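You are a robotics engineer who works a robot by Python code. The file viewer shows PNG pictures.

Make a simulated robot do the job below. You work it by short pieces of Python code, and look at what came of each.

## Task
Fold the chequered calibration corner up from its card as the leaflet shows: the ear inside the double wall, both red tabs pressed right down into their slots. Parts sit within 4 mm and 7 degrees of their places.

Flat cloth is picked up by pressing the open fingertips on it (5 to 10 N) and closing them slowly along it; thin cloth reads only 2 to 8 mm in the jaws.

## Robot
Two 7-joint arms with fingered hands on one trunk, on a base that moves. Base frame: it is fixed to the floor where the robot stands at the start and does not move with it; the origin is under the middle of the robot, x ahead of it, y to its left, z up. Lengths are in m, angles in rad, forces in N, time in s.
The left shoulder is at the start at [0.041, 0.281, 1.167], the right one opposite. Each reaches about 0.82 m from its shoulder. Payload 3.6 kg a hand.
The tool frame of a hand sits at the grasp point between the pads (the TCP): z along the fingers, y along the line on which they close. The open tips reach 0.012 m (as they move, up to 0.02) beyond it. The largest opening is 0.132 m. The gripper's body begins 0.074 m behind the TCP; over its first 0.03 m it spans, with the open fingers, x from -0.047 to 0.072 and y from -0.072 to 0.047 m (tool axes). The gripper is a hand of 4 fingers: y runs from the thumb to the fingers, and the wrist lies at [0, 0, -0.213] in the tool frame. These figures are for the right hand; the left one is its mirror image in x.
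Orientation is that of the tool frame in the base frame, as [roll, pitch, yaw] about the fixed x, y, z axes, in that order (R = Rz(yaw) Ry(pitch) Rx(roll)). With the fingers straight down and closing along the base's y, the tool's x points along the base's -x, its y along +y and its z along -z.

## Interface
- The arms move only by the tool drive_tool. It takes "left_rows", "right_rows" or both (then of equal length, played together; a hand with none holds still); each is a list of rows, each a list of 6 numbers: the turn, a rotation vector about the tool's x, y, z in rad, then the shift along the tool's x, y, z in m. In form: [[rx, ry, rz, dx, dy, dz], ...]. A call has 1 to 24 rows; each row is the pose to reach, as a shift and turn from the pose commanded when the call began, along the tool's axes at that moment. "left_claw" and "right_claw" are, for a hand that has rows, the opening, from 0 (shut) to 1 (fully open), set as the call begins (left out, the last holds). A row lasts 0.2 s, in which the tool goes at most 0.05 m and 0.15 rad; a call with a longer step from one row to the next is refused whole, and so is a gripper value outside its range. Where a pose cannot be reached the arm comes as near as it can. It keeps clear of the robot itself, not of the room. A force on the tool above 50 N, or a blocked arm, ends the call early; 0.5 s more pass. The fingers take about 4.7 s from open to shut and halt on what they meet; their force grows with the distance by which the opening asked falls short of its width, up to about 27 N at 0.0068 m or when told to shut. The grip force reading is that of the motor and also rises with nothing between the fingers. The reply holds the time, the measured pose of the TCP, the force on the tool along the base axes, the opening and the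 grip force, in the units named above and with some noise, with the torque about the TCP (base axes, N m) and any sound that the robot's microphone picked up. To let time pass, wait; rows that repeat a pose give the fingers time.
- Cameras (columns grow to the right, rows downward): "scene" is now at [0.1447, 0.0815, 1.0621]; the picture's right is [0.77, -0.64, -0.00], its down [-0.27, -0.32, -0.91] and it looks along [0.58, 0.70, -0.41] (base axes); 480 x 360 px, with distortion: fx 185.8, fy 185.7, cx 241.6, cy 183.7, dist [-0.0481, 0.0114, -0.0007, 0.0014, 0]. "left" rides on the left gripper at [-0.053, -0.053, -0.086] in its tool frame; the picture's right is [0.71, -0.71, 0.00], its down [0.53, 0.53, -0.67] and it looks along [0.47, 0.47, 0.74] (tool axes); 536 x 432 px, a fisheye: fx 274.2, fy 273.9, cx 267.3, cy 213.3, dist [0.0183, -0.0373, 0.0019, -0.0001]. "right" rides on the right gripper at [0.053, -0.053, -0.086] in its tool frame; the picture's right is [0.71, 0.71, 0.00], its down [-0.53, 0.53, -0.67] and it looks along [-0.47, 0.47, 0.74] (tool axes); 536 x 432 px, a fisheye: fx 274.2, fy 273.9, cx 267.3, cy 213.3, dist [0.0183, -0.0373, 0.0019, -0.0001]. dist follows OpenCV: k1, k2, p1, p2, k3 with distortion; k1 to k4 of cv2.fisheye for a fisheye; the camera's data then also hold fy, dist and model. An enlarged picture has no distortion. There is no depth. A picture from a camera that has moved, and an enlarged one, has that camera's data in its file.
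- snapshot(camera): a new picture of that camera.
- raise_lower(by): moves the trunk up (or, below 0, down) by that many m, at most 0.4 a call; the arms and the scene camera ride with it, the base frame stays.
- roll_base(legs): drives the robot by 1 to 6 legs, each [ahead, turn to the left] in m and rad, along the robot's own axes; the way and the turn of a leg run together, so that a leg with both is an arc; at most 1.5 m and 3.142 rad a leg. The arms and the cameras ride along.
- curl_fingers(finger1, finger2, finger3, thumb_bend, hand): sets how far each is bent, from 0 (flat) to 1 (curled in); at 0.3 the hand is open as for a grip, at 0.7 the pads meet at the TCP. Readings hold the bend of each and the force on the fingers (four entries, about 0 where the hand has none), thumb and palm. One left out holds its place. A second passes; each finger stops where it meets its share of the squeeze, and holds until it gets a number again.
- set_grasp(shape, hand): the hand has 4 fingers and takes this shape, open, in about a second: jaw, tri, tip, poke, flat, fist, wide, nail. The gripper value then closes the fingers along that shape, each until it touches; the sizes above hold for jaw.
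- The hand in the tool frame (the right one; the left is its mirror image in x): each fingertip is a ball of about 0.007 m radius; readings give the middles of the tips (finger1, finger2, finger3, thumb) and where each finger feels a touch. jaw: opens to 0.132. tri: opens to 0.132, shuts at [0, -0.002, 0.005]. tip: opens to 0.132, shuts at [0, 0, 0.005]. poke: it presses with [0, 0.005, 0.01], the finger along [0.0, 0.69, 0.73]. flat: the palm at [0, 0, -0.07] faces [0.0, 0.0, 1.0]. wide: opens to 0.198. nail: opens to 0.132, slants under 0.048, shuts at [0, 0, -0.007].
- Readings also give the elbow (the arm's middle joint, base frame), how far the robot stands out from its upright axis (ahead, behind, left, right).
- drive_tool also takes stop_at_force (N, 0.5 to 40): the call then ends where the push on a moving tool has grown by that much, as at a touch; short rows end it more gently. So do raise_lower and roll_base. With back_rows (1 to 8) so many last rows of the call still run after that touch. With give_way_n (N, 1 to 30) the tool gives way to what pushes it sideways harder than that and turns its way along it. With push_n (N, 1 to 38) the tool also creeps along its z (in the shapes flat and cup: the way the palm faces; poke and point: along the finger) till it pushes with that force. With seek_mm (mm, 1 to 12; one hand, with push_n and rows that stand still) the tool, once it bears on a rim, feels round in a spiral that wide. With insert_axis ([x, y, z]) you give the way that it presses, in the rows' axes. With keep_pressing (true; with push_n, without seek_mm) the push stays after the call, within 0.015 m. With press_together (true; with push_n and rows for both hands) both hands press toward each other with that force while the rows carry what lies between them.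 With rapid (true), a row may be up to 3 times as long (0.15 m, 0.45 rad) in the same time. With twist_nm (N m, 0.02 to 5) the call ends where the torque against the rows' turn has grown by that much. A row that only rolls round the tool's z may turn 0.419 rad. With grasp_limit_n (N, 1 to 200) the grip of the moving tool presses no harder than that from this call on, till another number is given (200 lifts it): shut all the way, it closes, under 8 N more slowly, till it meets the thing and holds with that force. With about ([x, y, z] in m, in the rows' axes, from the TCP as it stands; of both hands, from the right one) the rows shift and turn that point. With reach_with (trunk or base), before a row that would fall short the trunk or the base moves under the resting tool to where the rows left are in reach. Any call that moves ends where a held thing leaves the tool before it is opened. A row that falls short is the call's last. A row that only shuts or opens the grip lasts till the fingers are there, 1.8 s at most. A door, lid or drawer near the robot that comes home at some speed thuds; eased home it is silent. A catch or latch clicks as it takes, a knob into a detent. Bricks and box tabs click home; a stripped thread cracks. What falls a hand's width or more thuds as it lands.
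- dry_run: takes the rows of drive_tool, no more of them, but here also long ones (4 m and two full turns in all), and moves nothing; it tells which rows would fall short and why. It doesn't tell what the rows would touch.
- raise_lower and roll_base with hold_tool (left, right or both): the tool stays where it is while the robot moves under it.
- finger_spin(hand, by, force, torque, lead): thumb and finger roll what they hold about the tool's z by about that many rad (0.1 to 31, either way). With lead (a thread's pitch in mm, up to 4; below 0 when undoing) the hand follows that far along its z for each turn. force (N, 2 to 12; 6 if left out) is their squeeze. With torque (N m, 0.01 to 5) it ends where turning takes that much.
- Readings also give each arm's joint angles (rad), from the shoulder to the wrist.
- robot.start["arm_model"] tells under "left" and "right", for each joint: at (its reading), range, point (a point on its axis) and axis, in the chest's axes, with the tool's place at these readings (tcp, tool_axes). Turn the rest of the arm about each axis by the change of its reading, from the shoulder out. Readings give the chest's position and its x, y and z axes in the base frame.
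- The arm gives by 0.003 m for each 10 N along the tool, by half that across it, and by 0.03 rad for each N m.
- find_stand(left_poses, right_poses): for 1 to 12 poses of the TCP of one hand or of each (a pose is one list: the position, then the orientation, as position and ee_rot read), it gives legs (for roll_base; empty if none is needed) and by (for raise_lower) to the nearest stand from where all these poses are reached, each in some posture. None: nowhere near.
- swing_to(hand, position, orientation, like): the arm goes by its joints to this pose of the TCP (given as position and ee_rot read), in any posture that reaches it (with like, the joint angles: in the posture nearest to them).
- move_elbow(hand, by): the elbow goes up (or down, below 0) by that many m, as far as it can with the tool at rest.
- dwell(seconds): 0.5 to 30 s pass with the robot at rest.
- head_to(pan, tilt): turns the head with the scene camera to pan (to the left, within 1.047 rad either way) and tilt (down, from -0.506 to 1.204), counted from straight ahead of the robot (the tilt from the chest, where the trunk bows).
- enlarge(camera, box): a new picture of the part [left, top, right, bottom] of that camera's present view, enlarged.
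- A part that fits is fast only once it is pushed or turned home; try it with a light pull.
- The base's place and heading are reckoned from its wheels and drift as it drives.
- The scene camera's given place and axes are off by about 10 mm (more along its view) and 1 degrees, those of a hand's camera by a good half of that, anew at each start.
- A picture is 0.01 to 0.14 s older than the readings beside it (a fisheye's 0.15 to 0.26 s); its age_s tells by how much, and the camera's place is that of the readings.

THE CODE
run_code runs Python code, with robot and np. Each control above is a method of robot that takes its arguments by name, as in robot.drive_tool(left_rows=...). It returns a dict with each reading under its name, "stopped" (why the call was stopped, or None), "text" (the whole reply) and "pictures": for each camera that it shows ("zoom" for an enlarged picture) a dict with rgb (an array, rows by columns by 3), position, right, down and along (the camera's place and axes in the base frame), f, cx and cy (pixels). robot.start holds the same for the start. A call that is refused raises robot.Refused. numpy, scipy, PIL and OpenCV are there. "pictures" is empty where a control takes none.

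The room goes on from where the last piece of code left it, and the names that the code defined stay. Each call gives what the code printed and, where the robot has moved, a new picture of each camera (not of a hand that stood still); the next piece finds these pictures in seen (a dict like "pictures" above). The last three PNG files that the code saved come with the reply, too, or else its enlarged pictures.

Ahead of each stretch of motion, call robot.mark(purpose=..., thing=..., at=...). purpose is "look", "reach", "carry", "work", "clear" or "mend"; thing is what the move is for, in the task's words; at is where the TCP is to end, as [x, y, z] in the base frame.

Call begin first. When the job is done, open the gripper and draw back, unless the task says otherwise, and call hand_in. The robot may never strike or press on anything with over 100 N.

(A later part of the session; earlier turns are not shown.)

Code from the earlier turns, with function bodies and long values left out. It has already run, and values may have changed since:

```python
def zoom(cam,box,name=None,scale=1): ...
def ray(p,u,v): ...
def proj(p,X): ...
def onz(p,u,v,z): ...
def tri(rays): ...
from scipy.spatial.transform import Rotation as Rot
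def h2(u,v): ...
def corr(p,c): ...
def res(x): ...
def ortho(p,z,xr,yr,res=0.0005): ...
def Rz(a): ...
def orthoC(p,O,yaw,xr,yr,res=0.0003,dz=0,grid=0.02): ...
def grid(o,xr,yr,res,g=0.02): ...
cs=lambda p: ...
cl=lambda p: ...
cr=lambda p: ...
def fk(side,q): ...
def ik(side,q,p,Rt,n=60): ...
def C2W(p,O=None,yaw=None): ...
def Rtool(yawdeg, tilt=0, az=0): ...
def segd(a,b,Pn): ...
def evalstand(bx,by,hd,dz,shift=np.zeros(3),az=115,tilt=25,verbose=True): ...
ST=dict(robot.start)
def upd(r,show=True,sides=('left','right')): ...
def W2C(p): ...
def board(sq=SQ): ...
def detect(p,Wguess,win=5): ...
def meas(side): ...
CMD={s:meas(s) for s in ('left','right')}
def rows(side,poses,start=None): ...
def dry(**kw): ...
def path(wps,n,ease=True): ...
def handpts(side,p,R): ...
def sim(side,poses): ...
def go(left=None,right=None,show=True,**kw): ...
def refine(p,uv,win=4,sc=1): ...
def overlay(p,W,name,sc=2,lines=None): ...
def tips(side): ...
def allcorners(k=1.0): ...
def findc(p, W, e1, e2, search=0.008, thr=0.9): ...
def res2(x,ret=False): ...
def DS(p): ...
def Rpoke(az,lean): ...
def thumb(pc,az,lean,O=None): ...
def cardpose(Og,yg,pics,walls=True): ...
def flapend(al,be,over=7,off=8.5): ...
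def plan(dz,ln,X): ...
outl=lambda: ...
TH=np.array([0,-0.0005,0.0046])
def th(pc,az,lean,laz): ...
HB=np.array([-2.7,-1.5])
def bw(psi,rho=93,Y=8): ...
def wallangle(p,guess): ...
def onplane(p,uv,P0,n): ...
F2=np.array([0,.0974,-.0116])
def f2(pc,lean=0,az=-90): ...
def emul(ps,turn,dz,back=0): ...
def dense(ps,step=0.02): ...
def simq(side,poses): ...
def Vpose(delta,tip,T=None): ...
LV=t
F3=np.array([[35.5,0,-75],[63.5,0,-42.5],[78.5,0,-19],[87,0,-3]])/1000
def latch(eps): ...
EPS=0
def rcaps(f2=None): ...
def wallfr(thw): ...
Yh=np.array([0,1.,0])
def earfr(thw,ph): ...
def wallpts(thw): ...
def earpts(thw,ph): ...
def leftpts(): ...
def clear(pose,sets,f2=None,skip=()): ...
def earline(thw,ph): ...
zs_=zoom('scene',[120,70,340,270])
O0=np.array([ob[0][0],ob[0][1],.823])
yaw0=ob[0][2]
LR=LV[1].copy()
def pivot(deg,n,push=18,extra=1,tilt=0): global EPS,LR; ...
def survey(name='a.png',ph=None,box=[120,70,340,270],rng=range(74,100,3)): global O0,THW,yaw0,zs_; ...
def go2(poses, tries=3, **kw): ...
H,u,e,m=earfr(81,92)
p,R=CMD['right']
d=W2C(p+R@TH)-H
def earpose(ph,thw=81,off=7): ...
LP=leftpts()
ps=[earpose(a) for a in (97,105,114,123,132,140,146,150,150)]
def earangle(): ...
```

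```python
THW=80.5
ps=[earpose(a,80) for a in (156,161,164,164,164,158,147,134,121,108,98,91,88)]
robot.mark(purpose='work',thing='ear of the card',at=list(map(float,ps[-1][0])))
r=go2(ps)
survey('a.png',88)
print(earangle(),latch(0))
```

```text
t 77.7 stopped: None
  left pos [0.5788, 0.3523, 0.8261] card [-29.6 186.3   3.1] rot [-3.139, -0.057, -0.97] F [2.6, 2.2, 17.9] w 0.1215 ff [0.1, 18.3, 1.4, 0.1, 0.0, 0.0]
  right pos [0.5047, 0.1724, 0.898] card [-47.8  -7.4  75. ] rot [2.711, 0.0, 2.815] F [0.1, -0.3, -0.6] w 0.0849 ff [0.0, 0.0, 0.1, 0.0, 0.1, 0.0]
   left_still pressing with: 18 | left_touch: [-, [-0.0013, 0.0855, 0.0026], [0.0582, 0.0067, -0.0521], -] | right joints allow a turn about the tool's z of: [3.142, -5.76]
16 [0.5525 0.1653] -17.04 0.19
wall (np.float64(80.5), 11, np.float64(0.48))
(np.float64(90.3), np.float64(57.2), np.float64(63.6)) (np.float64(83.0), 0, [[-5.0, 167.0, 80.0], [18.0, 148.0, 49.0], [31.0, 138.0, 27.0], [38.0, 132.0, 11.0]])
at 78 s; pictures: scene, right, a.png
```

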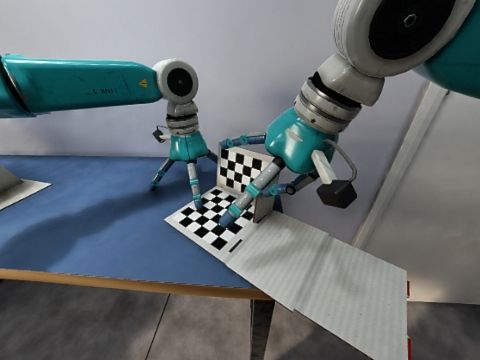

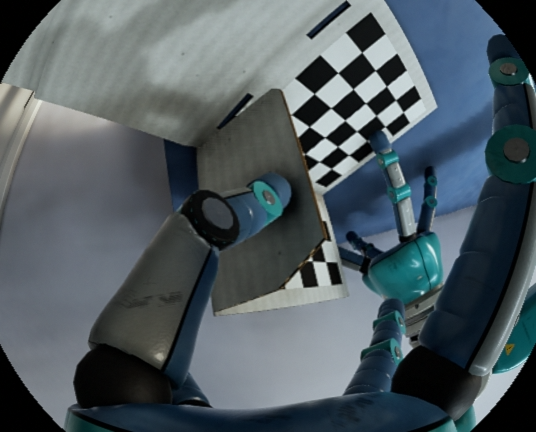

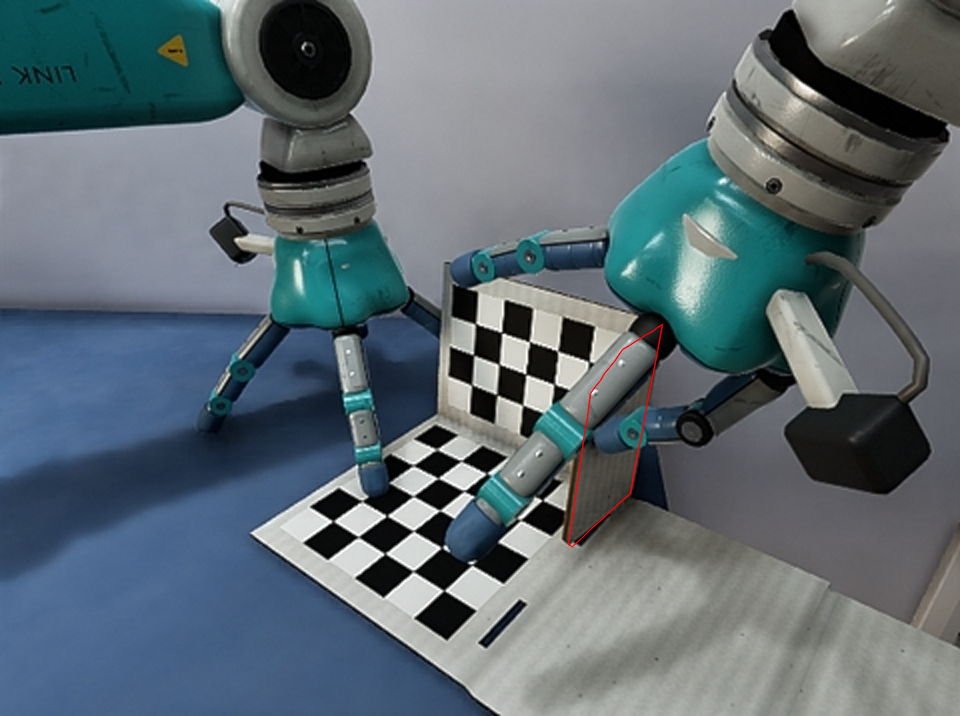

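```python
def dirv(t): t=np.radians(t);return np.array([-np.cos(t),np.sin(t)])
HO=np.array([-2.5,-1.5])
def chain(al,be,b1=None):
    b1=be/2 if b1 is None else b1
    p1=HO+103*dirv(al);p2=p1+8*dirv(al+b1);return HO,p1,p2,p2+100*dirv(al+be)
def f2c(al,be,lean,ell=16):
    E=chain(al,be)[3]+1.5*dirv(al+be-90);g=max(al+be,59-lean)
    return E-ell*dirv(g)+7*dirv(g-90)
def flappts(al,be):
    c=chain(al,be);L=[]
    for (a,b),n,xs in zip(zip(c[:-1],c[1:]),(26,3,26),((-147,-1),(-144,-5),(-142,-7))):
        for k in np.linspace(0,1,n):
            for X in np.linspace(*xs,30):L.append([X,*(a*(1-k)+b*k)])
    return np.array(L)
def flapline(al,be,b1=None):
    c=chain(al,be,b1);return [C2W([X,*c[i]]) for X,i in [(-1,0),(-1,1),(-5,1),(-5,2),(-8.5,3),(-141,3),(-144,2),(-144,1),(-147.4,1),(-147.4,0),(-1,0)]]
for LN,XH in ((0,-60),(6,-60),(0,-18),(6,-18),(10,-18)):
    c0=f2c(0,0,LN)
    app=[CMD['right'],th([-46,-60,70],-91,25,-91),th([-44,-130,68],-90,22,-90),f2([XH,-190,45],LN),f2([XH,-225,5],LN),f2([XH,-224,-18],LN),f2([XH,c0[0],c0[1]-5],LN)]
    lift=[f2([XH,*f2c(a,min(a,18),LN)],LN) for a in range(0,91,10)]
    print(LN,XH,c0.round(1),simq('right',dense(app+lift)))
    print(robot.dry_run(right_rows=rows('right',app[1:]+lift))['text'].split('\n')[0][:200])
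print(ST['right_joint angles'],zs_['position'],W2C(zs_['position']))
```

```text
0 -60 [-211.3  -20.3] emax 0.030 min [ 0.03  0.47 -1.04  1.96  0.65 -1.98 -0.05] max [ 1.28  1.   -0.52  2.48  1.53 -1.43  0.71]
right hand would fall short: row 3, 4, 8, 9, 10, 11 (row 3: joint 4, 6 at its end (1 is at the shoulder); short by 0.011 m and 0.017 rad; another posture of the arm reaches the last pose; with reach_w
6 -60 [-209.5  -20. ] emax 0.040 min [-0.15  0.46 -1.04  2.03  0.5  -1.98 -0.34] max [ 1.17  1.01 -0.33  2.48  1.41 -1.43  0.67]
right hand would fall short: row 3, 4, 8, 9, 10, 11, 12 (row 3: joint 4, 6 at its end (1 is at the shoulder); short by 0.03 m and 0.052 rad; another posture of the arm reaches the last pose; with reac
0 -18 [-211.3  -20.3] emax 0.000 min [ 0.61  0.56 -1.14  1.89  0.96 -1.81  0.29] max [ 1.38  1.25 -0.92  2.47  1.58 -1.4   0.55]
every row is in reach
6 -18 [-209.5  -20. ] emax 0.003 min [ 0.52  0.56 -1.12  1.96  0.9  -1.79  0.25] max [ 1.27  1.3  -0.83  2.48  1.48 -1.26  0.54]
every row is in reach
10 -18 [-208.3  -19.7] emax 0.006 min [ 0.47  0.56 -1.1   2.01  0.86 -1.87  0.23] max [ 1.14  1.33 -0.62  2.48  1.36 -1.15  0.54]
every row is in reach
[1.042, 0.51, -1.045, 1.967, 0.962, -1.426, 0.525] [0.2806 0.1252 1.0502] [-248.1711327  -118.03546975  227.2       ]
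at 78 s; pictures: scene
```

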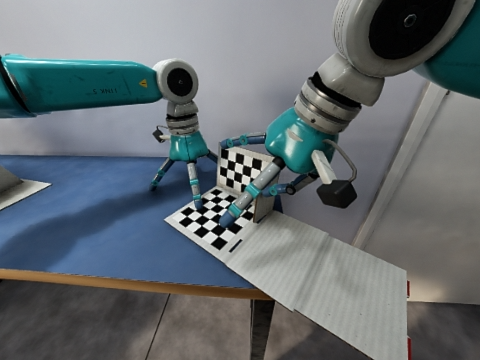

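```python
def f2g(pc,az,lean,laz):
    R=Rtool(90+az,lean,laz);return (C2W(pc)-R@F2,R)
def lori(al): return (np.interp(al,[40,85],[-58,-90]),6,np.interp(al,[40,85],[-30,-90]))
XH=-64;c0=f2c(0,0,0)
wp=[CMD['right'],th([-42,-50,70],-88,23,-86),th([-25,-130,66],-75,14,-65),f2g([XH,-150,50],-60,7,-35),f2g([XH,-216,18],*lori(0)),f2g([XH,-227,-2],*lori(0))]
app=path(wp,14)
hook=[f2g([XH,y,z],*lori(0)) for y,z in ((-227,-12),(-224,-21),(-217,-26),(c0[0],-25))]
lift=[f2g([XH,*f2c(a,min(a,18),0)],*lori(a)) for a in range(0,91,10)]
print(simq('right',dense([CMD['right']]+app+hook+lift)))
print(robot.dry_run(right_rows=rows('right',app[1::2]+hook+lift))['text'].split('\n')[0][:200])
FP=flappts(0,0)
for q in app+hook:print(W2C(q[0]).round(0),clear(q,{'wall':wallpts(80.5),'ear':earpts(80.5,80),'flap':FP}))
```

```text
emax 0.000 min [ 0.64  0.54 -1.17  2.    0.98 -1.69 -0.35] max [ 1.37  1.25 -0.96  2.38  1.56 -1.27  0.67]
every row is in reach
[-45. -18.  74.] wall f31 32 | ear th2 1 | flap th2 63
[-44. -31.  74.] wall f31 42 | ear th2 13 | flap th2 63
[-42. -48.  74.] wall f22 55 | ear th2 31 | flap th2 63
[-38. -71.  74.] wall f22 54 | ear f22 22 | flap th2 63
[ -31. -101.   73.] wall f22 54 | ear f22 8 | flap th2 61
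[ -24. -134.   70.] wall f22 68 | ear f22 28 | flap th2 59
[ -20. -168.   60.] wall f22 94 | ear f22 62 | flap th2 48
[ -18. -203.   43.] wall f22 126 | ear f22 98 | flap th2 31
[ -17. -234.   27.] wall f22 157 | ear f22 132 | flap th2 23
[ -15. -263.   16.] wall f22 184 | ear f22 162 | flap f22 31
[ -14. -285.    7.] wall f22 204 | ear f22 184 | flap f22 21
[ -14. -298.   -3.] wall f22 216 | ear f22 197 | flap f22 11
[ -14. -305.  -13.] wall f22 222 | ear f22 204 | flap f22 5
[ -14. -309.  -23.] wall f22 226 | ear f22 209 | flap f22 5
[ -14. -309.  -33.] wall f22 226 | ear f22 210 | flap f22 8
[ -14. -306.  -42.] wall f22 224 | ear f22 208 | flap f22 10
[ -14. -299.  -47.] wall f22 218 | ear f22 202 | flap f21 6
[ -14. -293.  -46.] wall f22 212 | ear f22 196 | flap f21 1
at 78 s; pictures: scene
```

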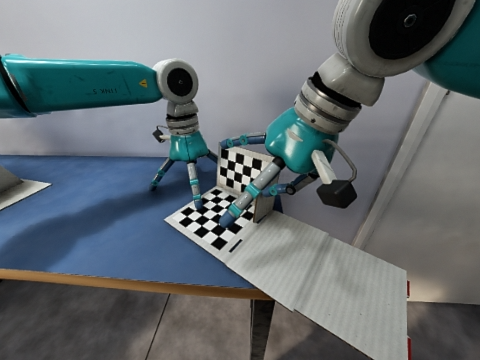

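```python
wp[1]=th([-42,-50,74],-88,23,-86);wp[2]=th([-25,-130,76],-75,14,-65);wp[3]=f2g([XH,-150,58],-60,7,-35)
app=path(wp,14)
robot.mark(purpose='reach',thing='double wall flap',at=list(map(float,app[-1][0])))
r=go2(app)
print([W2C(t).round(1) for t in tips('right')],r['right_joint angles'])
survey('a.png',80)
zs2_=zoom('scene',[150,100,480,360]);overlay(cs(zs2_),tips('right'),'b.png',2,[flapline(0,0)])
```

```text
t 81.0 stopped: None
  left pos [0.5788, 0.3522, 0.8261] card [-29.6 186.4   3.1] rot [-3.137, -0.057, -0.97] F [3.0, 2.4, 18.1] w 0.1215 ff [0.0, 18.2, 1.3, 0.0, 0.0, 0.0]
  right pos [0.4514, -0.124, 0.8008] card [ -11.8 -306.2  -22.2] rot [3.048, -0.047, -2.878] F [-0.2, 0.1, -0.3] w 0.0849 ff [0.0, 0.0, 0.0, 0.0, 0.0, 0.0]
   left_still pressing with: 18 | left_touch: [-, [-0.0018, 0.0855, 0.0035], [0.0585, 0.0073, -0.0522], -] | right joints allow a turn about the tool's z of: [3.665, -2.793]
[array([ -94.2, -359.8,   -5.3]), array([ -61.9, -224.4,   -1.6]), array([  72.9, -254.3,  -15. ]), array([ -12.7, -306.2,  -27. ])] [0.653, 1.239, -1.115, 2.33, 1.134, -1.306, -0.346]
24 [0.5524 0.1653] -17.05 0.16
wall (np.float64(80.5), 15, np.float64(0.52))
at 81 s; pictures: scene, right, a.png, b.png
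```

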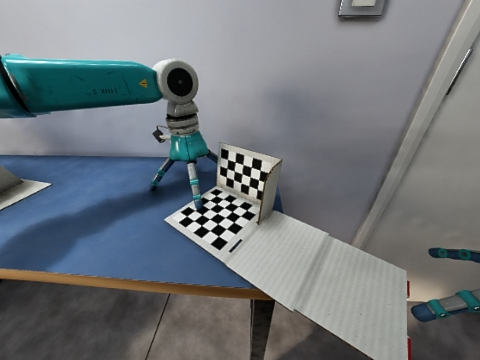

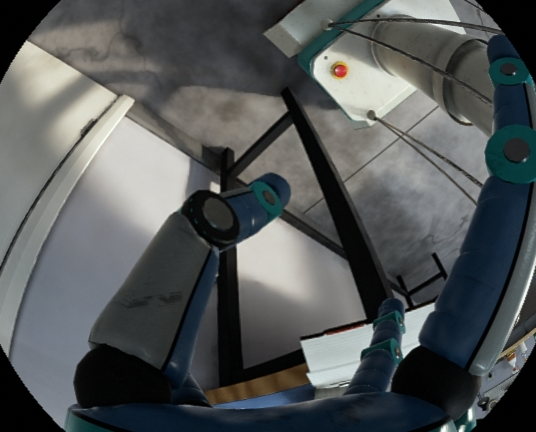

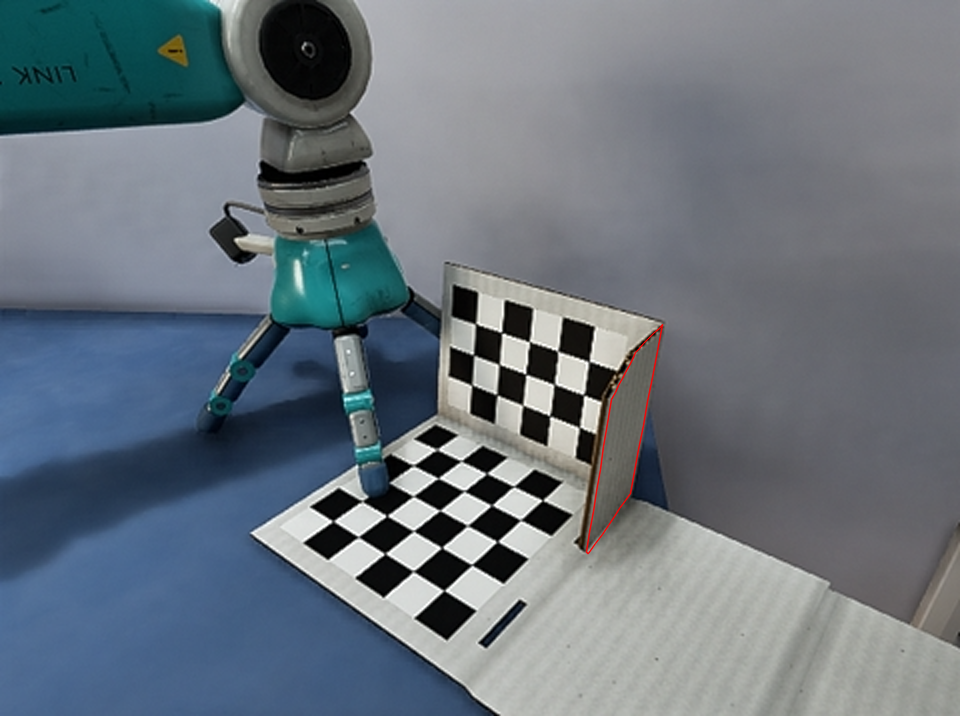

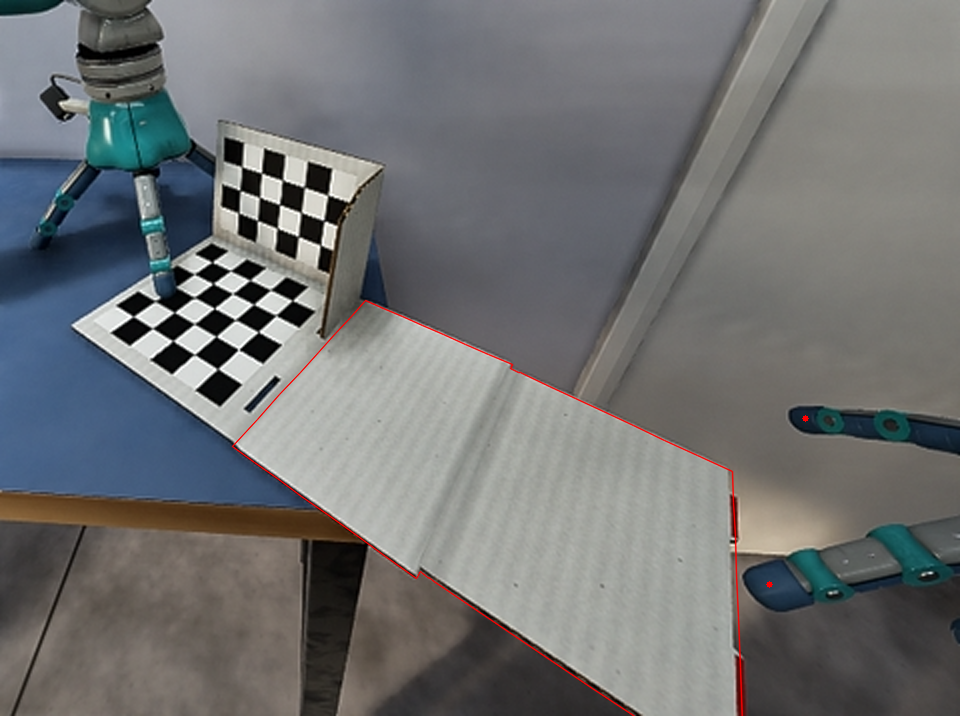

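```python
CMD['right']=(meas('right')[0],CMD['right'][1])
hook=[f2g([XH,y,z],*lori(0)) for y,z in ((-226,-10),(-224,-20),(-217,-27),(c0[0],-26))]
robot.mark(purpose='reach',thing='double wall flap',at=list(map(float,hook[-1][0])))
lift=[f2g([XH,*f2c(a,min(a,16),0)],*lori(a)) for a in (0,2,5,9,14,20,26,32,37,40)]
r=go2(hook,show=False)
robot.mark(purpose='work',thing='outer wall of the double wall',at=list(map(float,lift[-1][0])))
r=go2(lift)
print([W2C(t).round(1) for t in tips('right')],r['right_joint angles'])
survey('a.png',82)
zs2_=zoom('scene',[150,40,480,320]);overlay(cs(zs2_),tips('right'),'b.png',2,[flapline(40,16)])
```

```text
t 84.7 stopped: None
  left pos [0.5787, 0.3521, 0.8261] card [-29.6 186.3   3.1] rot [-3.137, -0.057, -0.97] F [3.1, 2.5, 17.9] w 0.1215 ff [0.0, 17.9, 1.5, 0.0, 0.0, 0.0]
  right pos [0.4712, -0.0462, 0.937] card [ -15.6 -226.   114. ] rot [3.047, -0.047, -2.878] F [-0.9, -0.3, -0.3] w 0.0849 ff [0.0, 0.8, 0.0, 0.0, 0.0, 0.0]
   left_still pressing with: 18 | left_touch: [-, [-0.0014, 0.0854, 0.0033], [0.0582, 0.0067, -0.0527], -] | right_touch: [-, [-0.0037, 0.1016, -0.0152], -, -] | right joints allow a turn about the tool's z of: [3.142, -2.793]
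[array([ -97.9, -279.6,  130.9]), array([ -65.4, -144.9,  134.7]), array([  69.1, -174.1,  121.2]), array([ -16.5, -226. ,  109.3])] [1.03, 1.082, -0.951, 2.339, 1.522, -1.595, -0.143]
24 [0.5522 0.1652] -17.07 0.15
wall (np.float64(80.5), 15, np.float64(0.48))
at 85 s; pictures: scene, right, a.png, b.png
```

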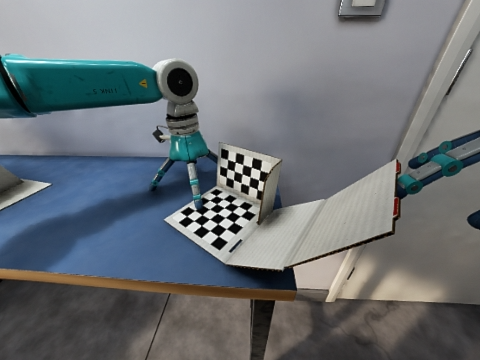

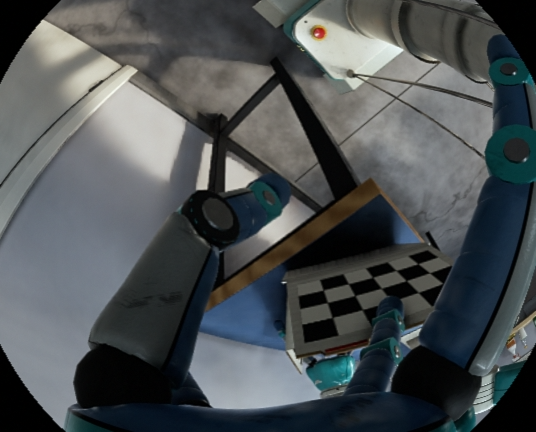

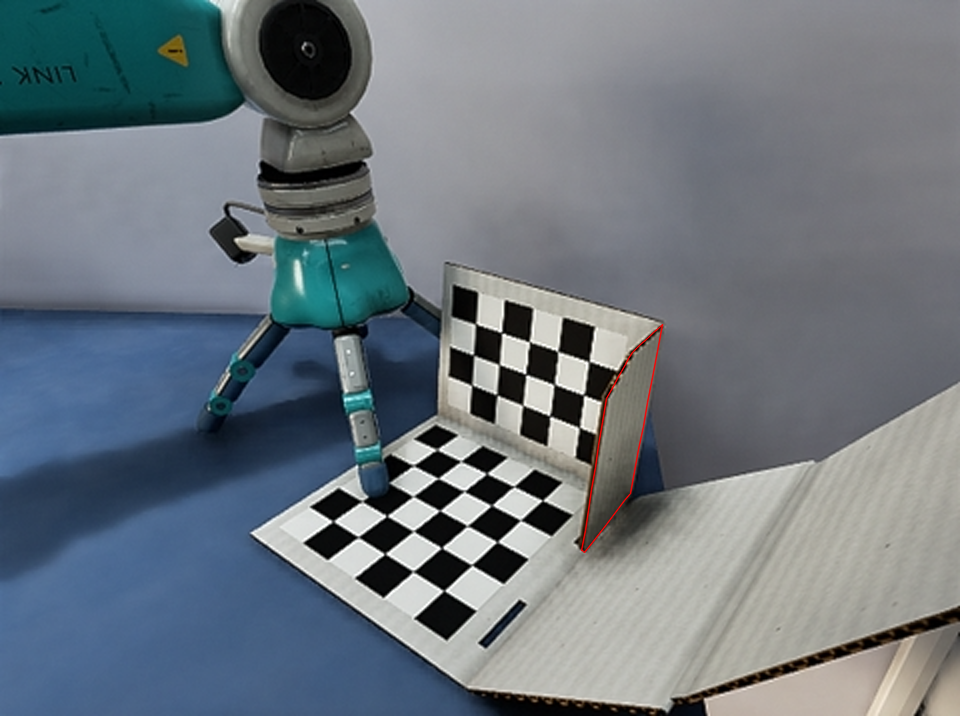

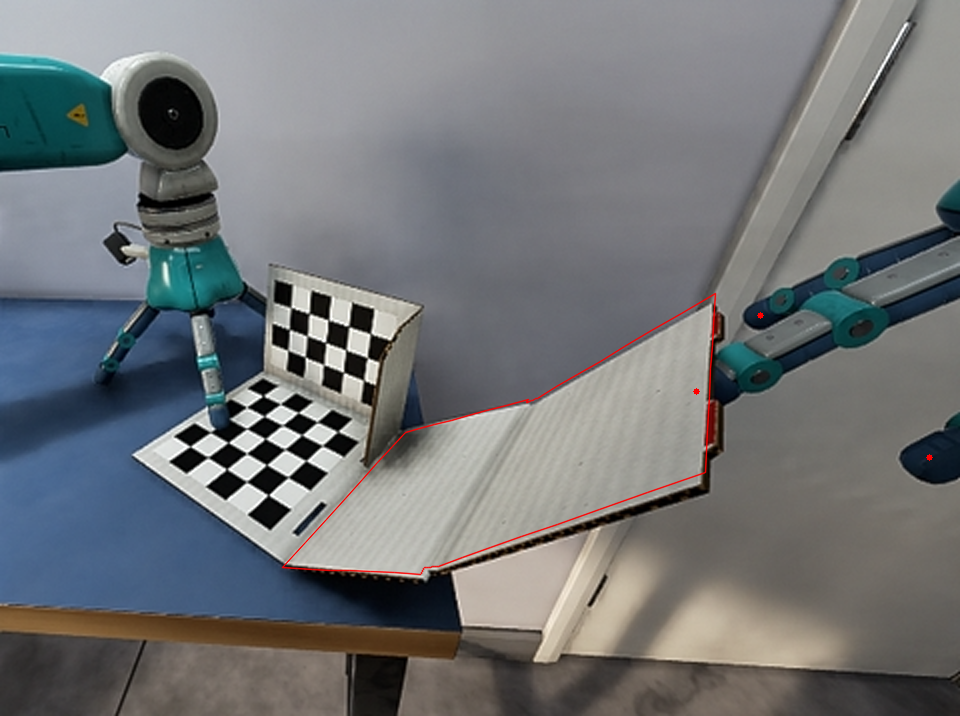

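```python
lift=[f2g([XH,*f2c(a,16,0,17)],*lori(a)) for a in (43,48,54,60,66,70,72)]
robot.mark(purpose='work',thing='outer wall of the double wall',at=list(map(float,lift[-1][0])))
r=go2(lift)
print([W2C(t).round(1) for t in tips('right')],r['right_joint angles'])
survey('a.png',85)
zs2_=zoom('scene',[130,10,460,290]);overlay(cs(zs2_),tips('right'),'b.png',2,[flapline(72,16)])
def latch2(yawd,tx,ty,rad0=7.0):
    # tx: wrist toward -X, ty: wrist toward -Y
    p,R=meas('left');tp=tips('left')[1];Q=Rot.from_rotvec(Rz(yaw0)@np.radians([ty,-tx,-yawd])).as_matrix()
    T=lambda f:W2C(tp+Q@(R@np.array(f)+p-tp))
    J=np.array([T(f) for f in F3])
    for thw in np.arange(110,50,-.25):
        a=np.radians(thw);E=np.array([[HB[0]+u*np.cos(a)+1.5*np.sin(a),147,HB[1]+u*np.sin(a)] for u in np.arange(0,103,1.)])
        if segd(J[0],J[1],E)<rad0:break
    return thw,'body %.1f'%segd(T([0,0,-.072]),T([0,0,-.11]),E),'tips z',[round(T(t)[2],1) for t in ST['left_fingertips']],'wrist',T([0,0,-.213]).round(0)
for a in [(0,0,0),(0,4,1),(0,6,2),(2,4,1),(2,5,1.5),(2,6,2),(3,4,1),(4,3,1),(0,8,2)]:print(a,latch2(*a))
```

```text
t 86.6 stopped: None
  left pos [0.5787, 0.3521, 0.8261] card [-29.5 186.5   3.1] rot [-3.137, -0.057, -0.97] F [2.1, 1.7, 17.3] w 0.1215 ff [0.0, 18.1, 1.4, 0.0, 0.0, 0.0]
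  right pos [0.4606, 0.0434, 0.9905] card [ -51.8 -143.3  167.5] rot [3.041, -0.018, 3.008] F [1.0, -1.2, 0.0] w 0.0849 ff [0.0, 0.5, 0.1, 0.0, 0.0, 0.0]
   left_still pressing with: 18 | left_touch: [-, [-0.0009, 0.0856, 0.0027], [0.0588, 0.0074, -0.0521], -] | right_touch: [-, [-0.0039, 0.1059, -0.0095], -, -] | right joints allow a turn about the tool's z of: [2.443, -3.491]
[array([-148.8, -161.1,  181.6]), array([-67.3, -48.1, 189.5]), array([  46.2, -128.3,  177.6]), array([ -52.4, -142.9,  162.7])] [1.267, 0.801, -0.967, 2.241, 1.55, -1.695, 0.485]
23 [0.5521 0.1651] -17.08 0.13
wall (np.float64(80.3), 9, np.float64(0.53))
(0, 0, 0) (np.float64(80.25), 'body 60.9', 'tips z', [np.float64(7.0), np.float64(3.2), np.float64(9.8), np.float64(15.0)], 'wrist', array([-40., 193., 216.]))
(0, 4, 1) (np.float64(86.0), 'body 58.7', 'tips z', [np.float64(7.5), np.float64(3.2), np.float64(18.2), np.float64(25.2)], 'wrist', array([-55., 190., 219.]))
(0, 6, 2) (np.float64(89.5), 'body 56.3', 'tips z', [np.float64(8.8), np.float64(3.2), np.float64(22.5), np.float64(31.5)], 'wrist', array([-62., 186., 221.]))
(2, 4, 1) (np.float64(88.75), 'body 53.2', 'tips z', [np.float64(7.6), np.float64(3.2), np.float64(18.2), np.float64(25.4)], 'wrist', array([-52., 188., 219.]))
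(2, 5, 1.5) (np.float64(90.5), 'body 52.0', 'tips z', [np.float64(8.4), np.float64(3.2), np.float64(20.3), np.float64(28.6)], 'wrist', array([-56., 187., 220.]))
(2, 6, 2) (np.float64(92.0), 'body 51.0', 'tips z', [np.float64(9.1), np.float64(3.2), np.float64(22.5), np.float64(31.7)], 'wrist', array([-60., 185., 221.]))
(3, 4, 1) (np.float64(90.0), 'body 50.7', 'tips z', [np.float64(7.7), np.float64(3.2), np.float64(18.2), np.float64(25.4)], 'wrist', array([-51., 188., 219.]))
(4, 3, 1) (np.float64(90.25), 'body 48.2', 'tips z', [np.float64(8.2), np.float64(3.2), np.float64(16.1), np.float64(23.5)], 'wrist', array([-46., 187., 219.]))
(0, 8, 2) (np.float64(91.25), 'body 56.4', 'tips z', [np.float64(8.0), np.float64(3.2), np.float64(26.6), np.float64(35.3)], 'wrist', array([-70., 186., 222.]))
at 87 s; pictures: scene, right, a.png, b.png
```

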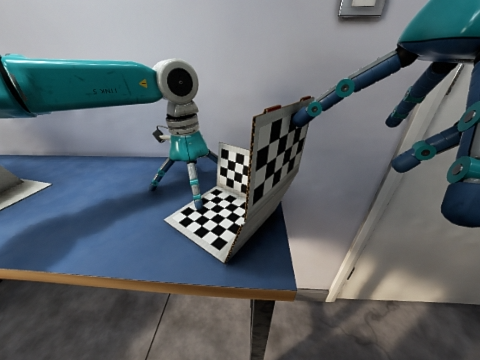

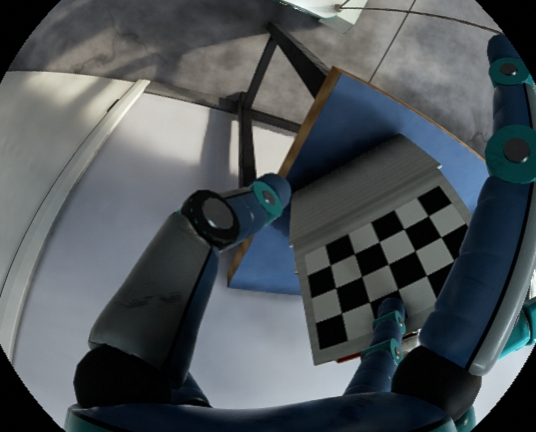

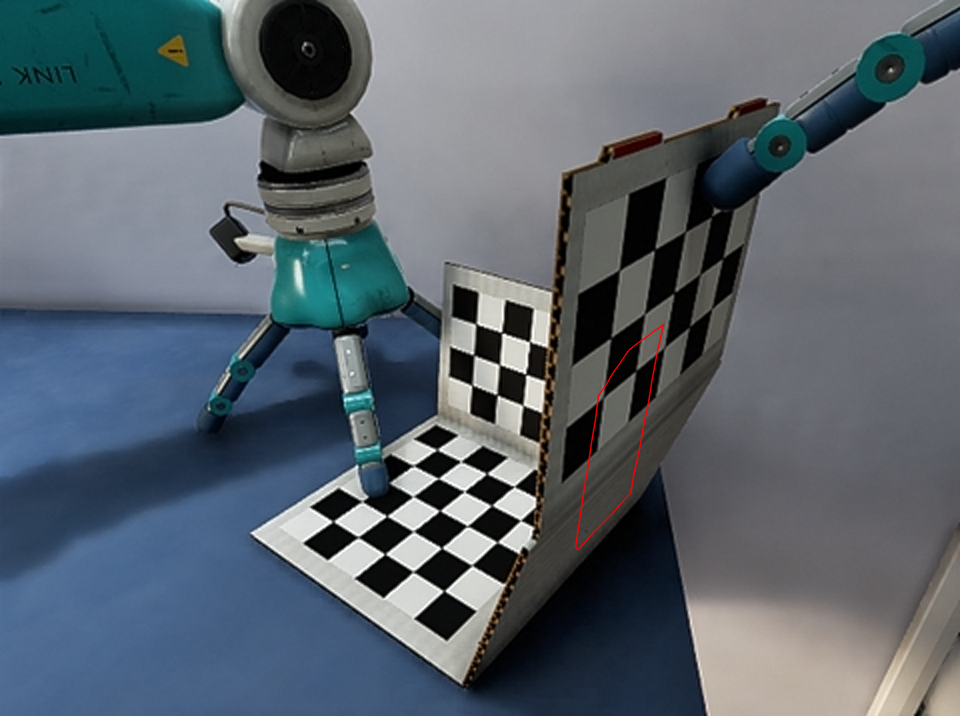

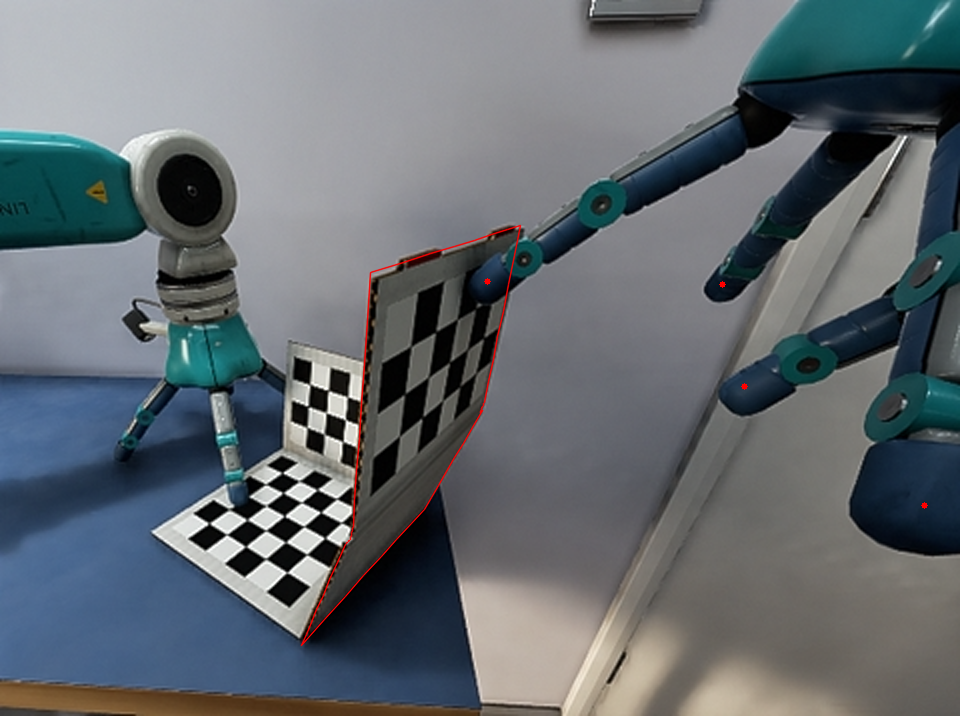

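```python
def lean_left(yawd,tx,ty,n=4,push=18):
    global LR
    rv=LR.T@(Rz(yaw0)@np.radians([ty,-tx,-yawd]))
    rw=[[float(v) for v in np.r_[rv*k,0,0,0]] for k in list(np.arange(1,n+1)/n)+[1]]
    r=robot.drive_tool(left_rows=rw,about=[0,0.082,-0.010],push_n=push,keep_pressing=True);LR=LR@Rot.from_rotvec(rv).as_matrix()
    upd(r);print([W2C(t).round(1) for t in tips('left')]);return r
robot.mark(purpose='work',thing='back wall of the card',at=list(map(float,C2W([-27,184,9]))))
r=lean_left(2,5,1.5)
survey('a.png')
print(latch2(0,0,0))
zl_=zoom('left',[130,230,350,390],'b.png',2)
```

```text
t 87.7 stopped: None
  left pos [0.5807, 0.3512, 0.8298] card [-27.4 186.3   6.8] rot [-3.094, -0.128, -1.001] F [3.8, 4.2, 18.0] w 0.1215 ff [0.0, 19.9, 2.4, 0.1, 0.0, 0.1]
  right pos [0.4605, 0.0434, 0.9906] card [ -51.9 -143.3  167.6] rot [3.041, -0.018, 3.008] F [0.5, -0.2, 0.4] w 0.0849 ff [0.0, 0.6, 0.1, 0.1, 0.1, 0.1]
   left_still pressing with: 18 | left_touch: [-, [-0.0017, 0.0888, 0.002], [0.0571, 0.0073, -0.0516], -] | right_touch: [-, [-0.0047, 0.1023, -0.0077], -, -] | left joints allow a turn about the tool's z of: [4.363, -2.269]
[array([-101.7,  248.6,    3.8]), array([-82.8, 120.5,   4.7]), array([ 37. , 132.2,  18.9]), array([ 33. , 260.4,  22.8])]
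23 [0.5518 0.1651] -17.13 0.12
wall (np.float64(84.3), 9, np.float64(0.46))
(np.float64(84.5), 'body 60.4', 'tips z', [np.float64(3.8), np.float64(4.7), np.float64(18.9), np.float64(22.8)], 'wrist', array([-54., 196., 218.]))
at 88 s; pictures: scene, left, a.png, b.png
```

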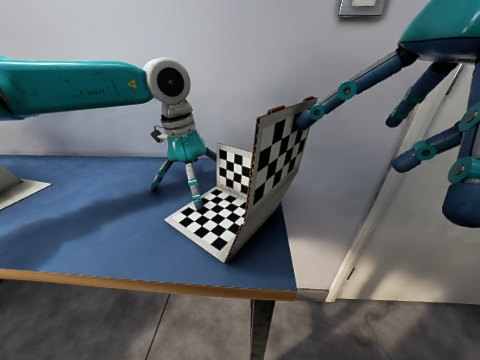

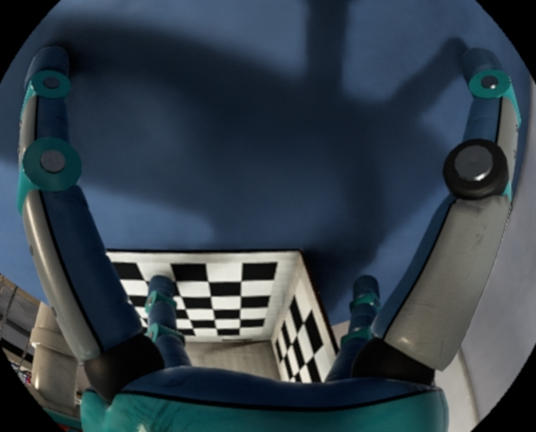

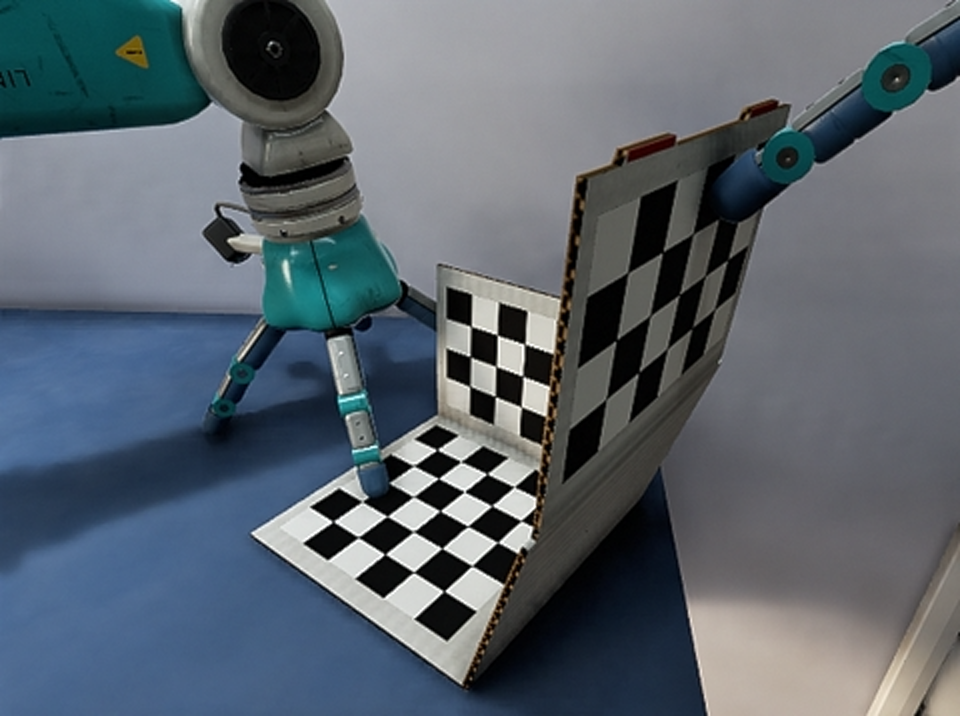

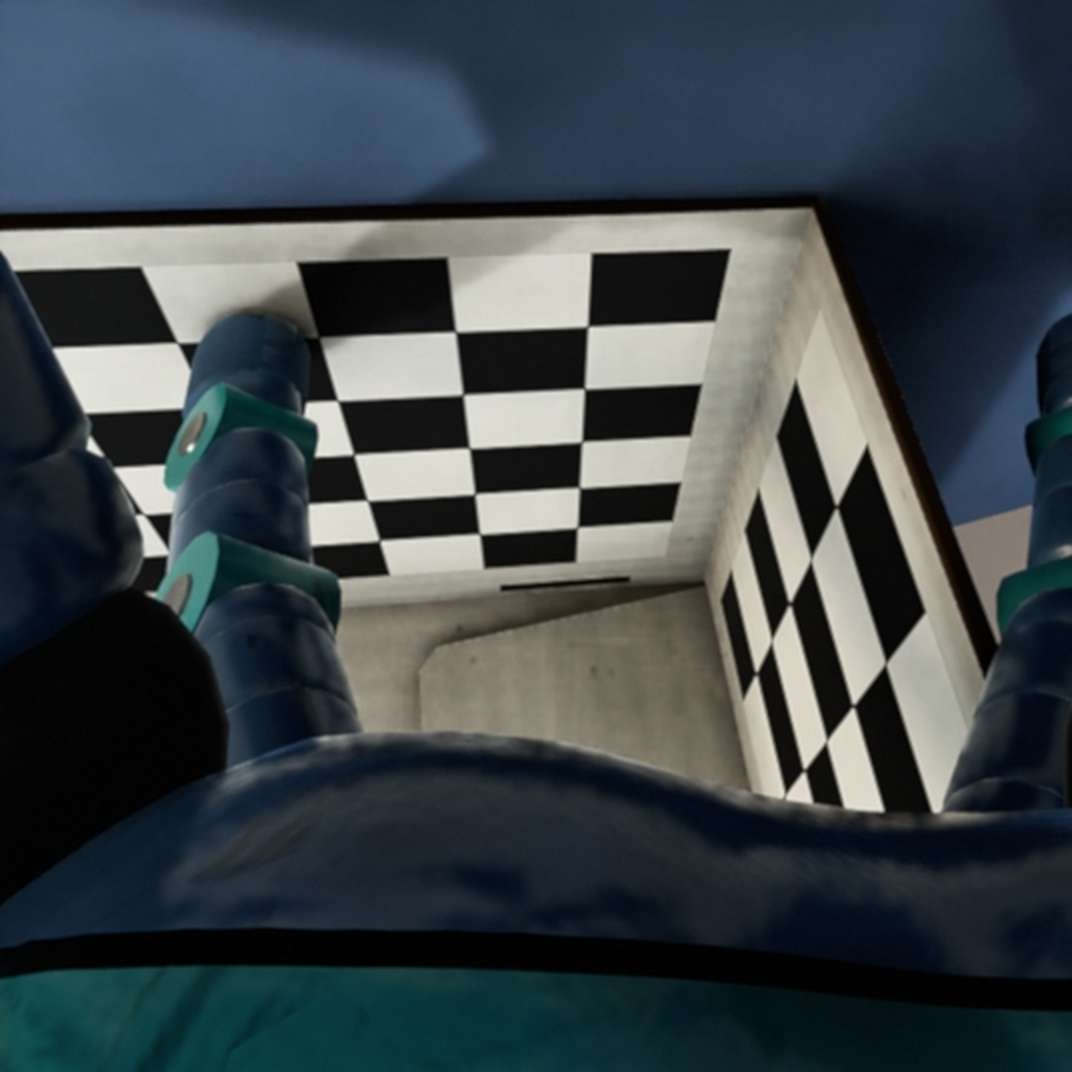

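```python
print(ST['left_fingertips'],ST['left_moment'])
for a in [(2,1,3),(1,2,3),(1.5,2,3.5),(2,2,3)]:print(a,latch2(*a))
r=lean_left(1.5,1.5,3,push=16)
survey('a.png')
print(latch2(0,0,0),ST['left_fingertips'])
zl_=zoom('left',[130,230,350,390],'b.png',2)
```

```text
[[-0.0966, 0.0001, -0.0094], [-0.0001, 0.086, -0.002], [0.0849, -0.0004, -0.0013], [0.0002, -0.0963, -0.0115]] [-0.97, 1.68, 0.01]
(2, 1, 3) (np.float64(91.75), 'body 48.8', 'tips z', [np.float64(10.2), np.float64(4.7), np.float64(21.5), np.float64(32.0)], 'wrist', array([-56., 184., 222.]))
(1, 2, 3) (np.float64(91.75), 'body 51.0', 'tips z', [np.float64(9.9), np.float64(4.7), np.float64(23.7), np.float64(34.1)], 'wrist', array([-61., 184., 222.]))
(1.5, 2, 3.5) (np.float64(92.75), 'body 48.8', 'tips z', [np.float64(11.0), np.float64(4.7), np.float64(23.7), np.float64(35.3)], 'wrist', array([-60., 182., 223.]))
(2, 2, 3) (np.float64(92.75), 'body 48.7', 'tips z', [np.float64(9.9), np.float64(4.7), np.float64(23.6), np.float64(34.1)], 'wrist', array([-60., 184., 222.]))
t 89.2 stopped: None
  left pos [0.5812, 0.3491, 0.8339] card [-26.1 184.6  10.9] rot [-3.037, -0.131, -1.032] F [2.7, 3.6, 19.3] w 0.1215 ff [0.0, 20.1, 3.7, 0.0, 0.0, 0.0]
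  right pos [0.4607, 0.0433, 0.9905] card [ -51.2 -143.2  167.5] rot [3.039, -0.021, 3.007] F [0.3, -0.9, -0.6] w 0.0849 ff [0.0, 0.6, 0.0, 0.0, 0.0, 0.1]
   left_still pressing with: 16 | left_touch: [-, [-0.0027, 0.0914, 0.0008], [0.0554, 0.0068, -0.0541], -] | right_touch: [-, [-0.0038, 0.1024, -0.0058], -, -] | left joints allow a turn about the tool's z of: [4.363, -2.269]
[array([-98.9, 248.6,   7.5]), array([-83.6, 119.8,   4. ]), array([ 36.5, 128.5,  23.3]), array([ 35.3, 256.6,  32.2])]
20 [0.5478 0.1626] -18.38 0.16
wall (np.float64(87.6), 7, np.float64(0.46))
(np.float64(88.25), 'body 57.5', 'tips z', [np.float64(7.5), np.float64(4.0), np.float64(23.3), np.float64(32.2)], 'wrist', array([-63., 189., 221.])) [[-0.0966, 0.0001, -0.0094], [-0.0003, 0.0868, -0.0022], [0.0849, -0.0004, -0.0013], [0.0002, -0.0963, -0.0115]]
at 89 s; pictures: scene, left, a.png, b.png
```

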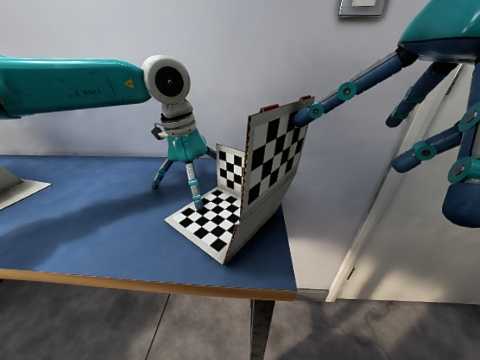

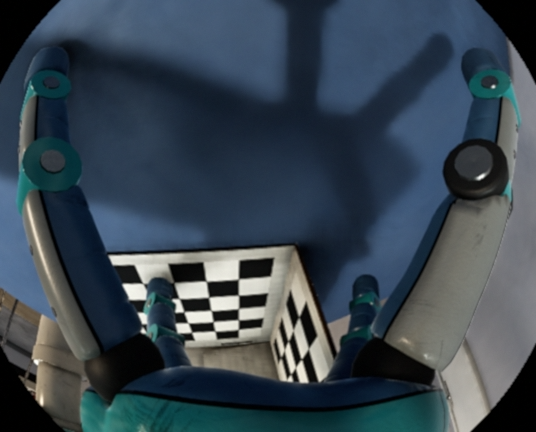

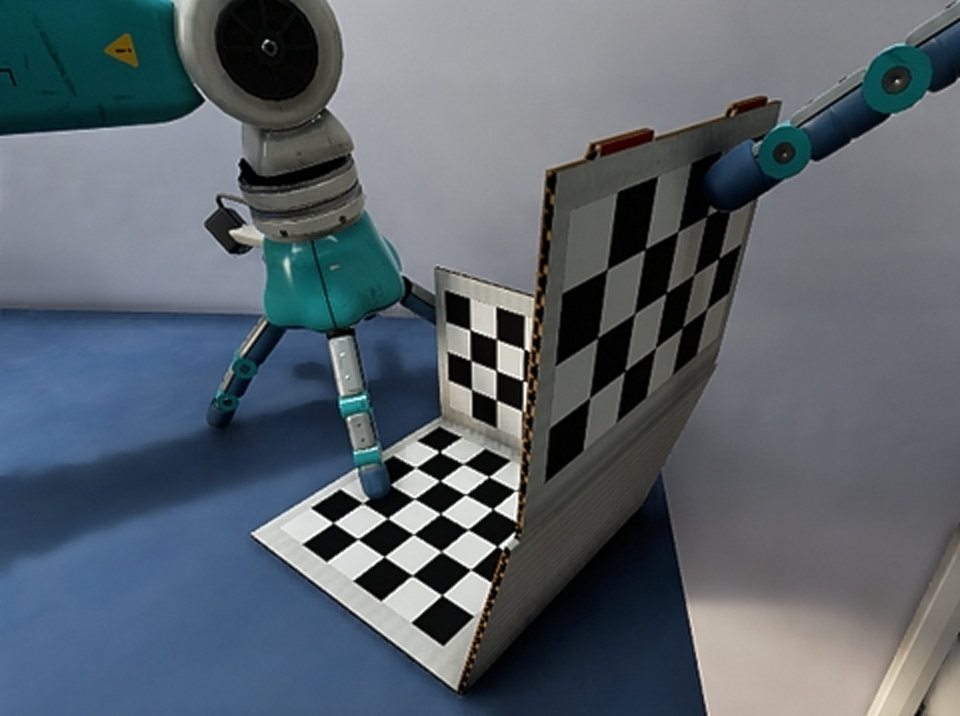

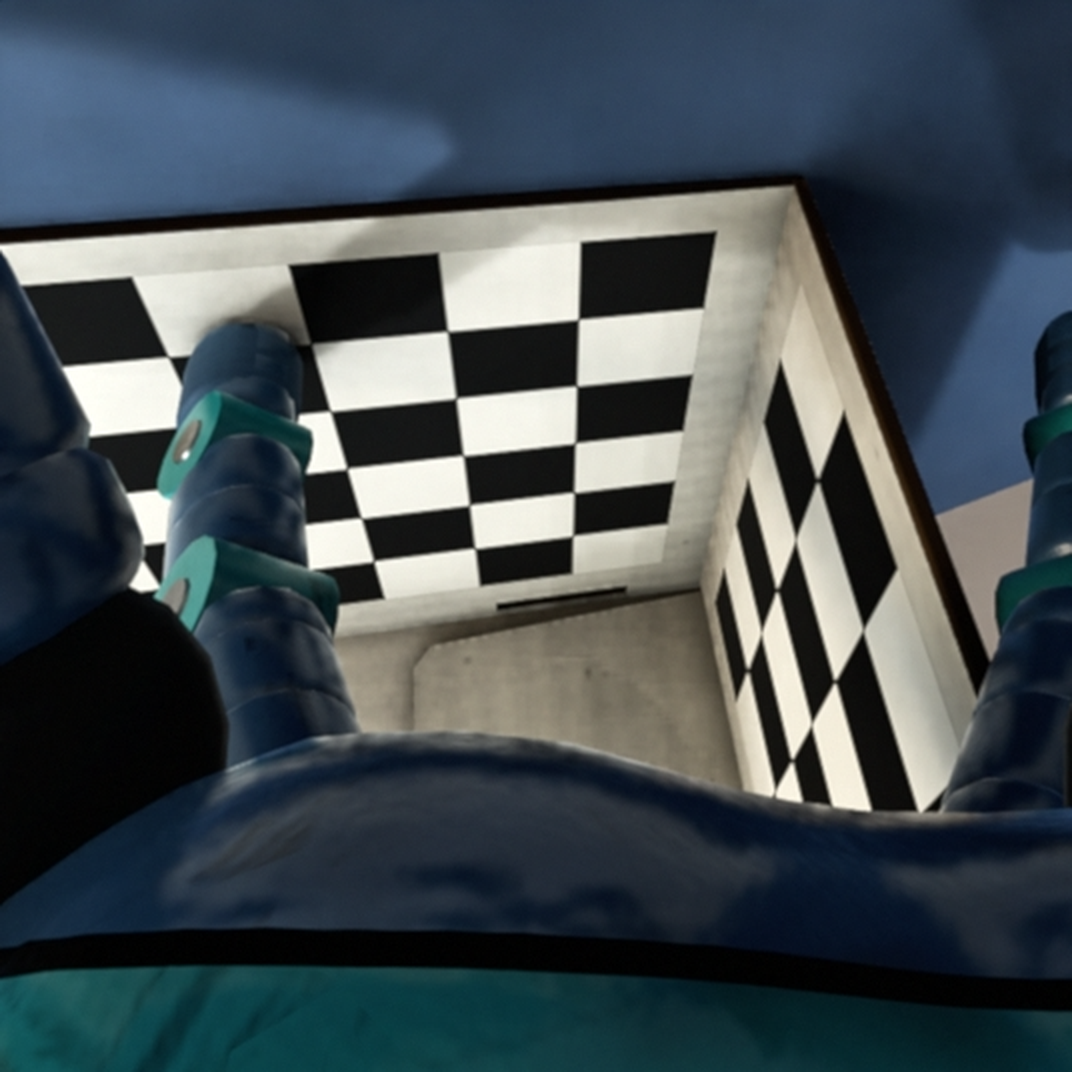

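```python
print(W2C(tips('right')[1]))
XH=-66
seq=[(75,17,17),(79,17,17),(84,17,17),(89,19,17),(90,27,17),(90,37,18),(90,46,19),(90,53,19),(90,56,20)]
ps=[f2g([XH,*f2c(a,b,0,l)],*lori(a)) for a,b,l in seq]
LP=leftpts()
for q,(a,b,l) in zip(ps,seq):print(W2C(q[0]+q[1]@TH).round(0),clear(q,{'flap':flappts(a,b),'left':LP},skip=[('flap','f22')]))
fin=[th([XH,-14,z],-90,6,-90) for z in (120,100,80,60,40)]
dry(right=ps+fin)
robot.mark(purpose='work',thing='outer wall of the double wall',at=list(map(float,ps[-1][0])))
r=go2(ps)
print([W2C(t).round(1) for t in tips('right')],r['right_joint angles'])
survey('a.png',90)
zs2_=zoom('scene',[100,30,380,280]);overlay(cs(zs2_),tips('right'),'b.png',2,[flapline(90,56)])
zl_=zoom('left',[130,230,350,390],'c.png',1.5)
```

```text
[-61.40615363 -48.90142926 186.5343655 ]
[ -54. -131.  163.] flap f21 11 | left f22 169
[ -59. -118.  165.] flap f21 12 | left f22 156
[ -65. -101.  166.] flap f21 13 | left f22 139
[-66. -81. 165.] flap f21 14 | left f22 119
[-66. -66. 161.] flap f21 16 | left f22 104
[-66. -53. 153.] flap f21 17 | left f22 91
[-66. -43. 145.] flap f21 18 | left f22 81
[-66. -35. 138.] flap f21 18 | left f22 73
[-66. -33. 134.] flap f21 18 | left f22 71
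every row is in reach
right fingertips at the last pose, as now bent (base frame): [[0.383, 0.2, 0.88], [0.508, 0.261, 0.889], [0.571, 0.137, 0.88], [0.478, 0.17, 0.863]]
t 91.7 stopped: None
  left pos [0.5809, 0.3487, 0.8342] card [-27.3 187.   11.2] rot [-3.034, -0.131, -1.034] F [3.0, 2.8, 17.4] w 0.1215 ff [0.0, 19.1, 3.4, 0.1, 0.0, 0.0]
  right pos [0.4718, 0.1517, 0.9608] card [-68.7 -34.3 137.8] rot [3.034, 0.0, 2.828] F [0.1, -1.2, 0.5] w 0.0849 ff [0.0, 1.3, 0.0, 0.0, 0.1, 0.1]
   left_still pressing with: 16 | left_touch: [-, [-0.0034, 0.0913, 0.0007], [0.0547, 0.0057, -0.0541], -] | right_touch: [-, [-0.0008, 0.0996, -0.0061], -, -] | right joints allow a turn about the tool's z of: [2.443, -3.665]
[array([-167.6,  -36.8,  150.1]), array([-68.9,  60.7, 158.1]), array([ 30.2, -34.9, 149.6]), array([-69.2, -33.8, 133. ])] [1.367, 0.478, -1.105, 1.908, 1.393, -1.658, 0.656]
9 [0.5473 0.1623] -18.5 0.21
wall None
at 92 s; pictures: scene, right, a.png, b.png, c.png
```

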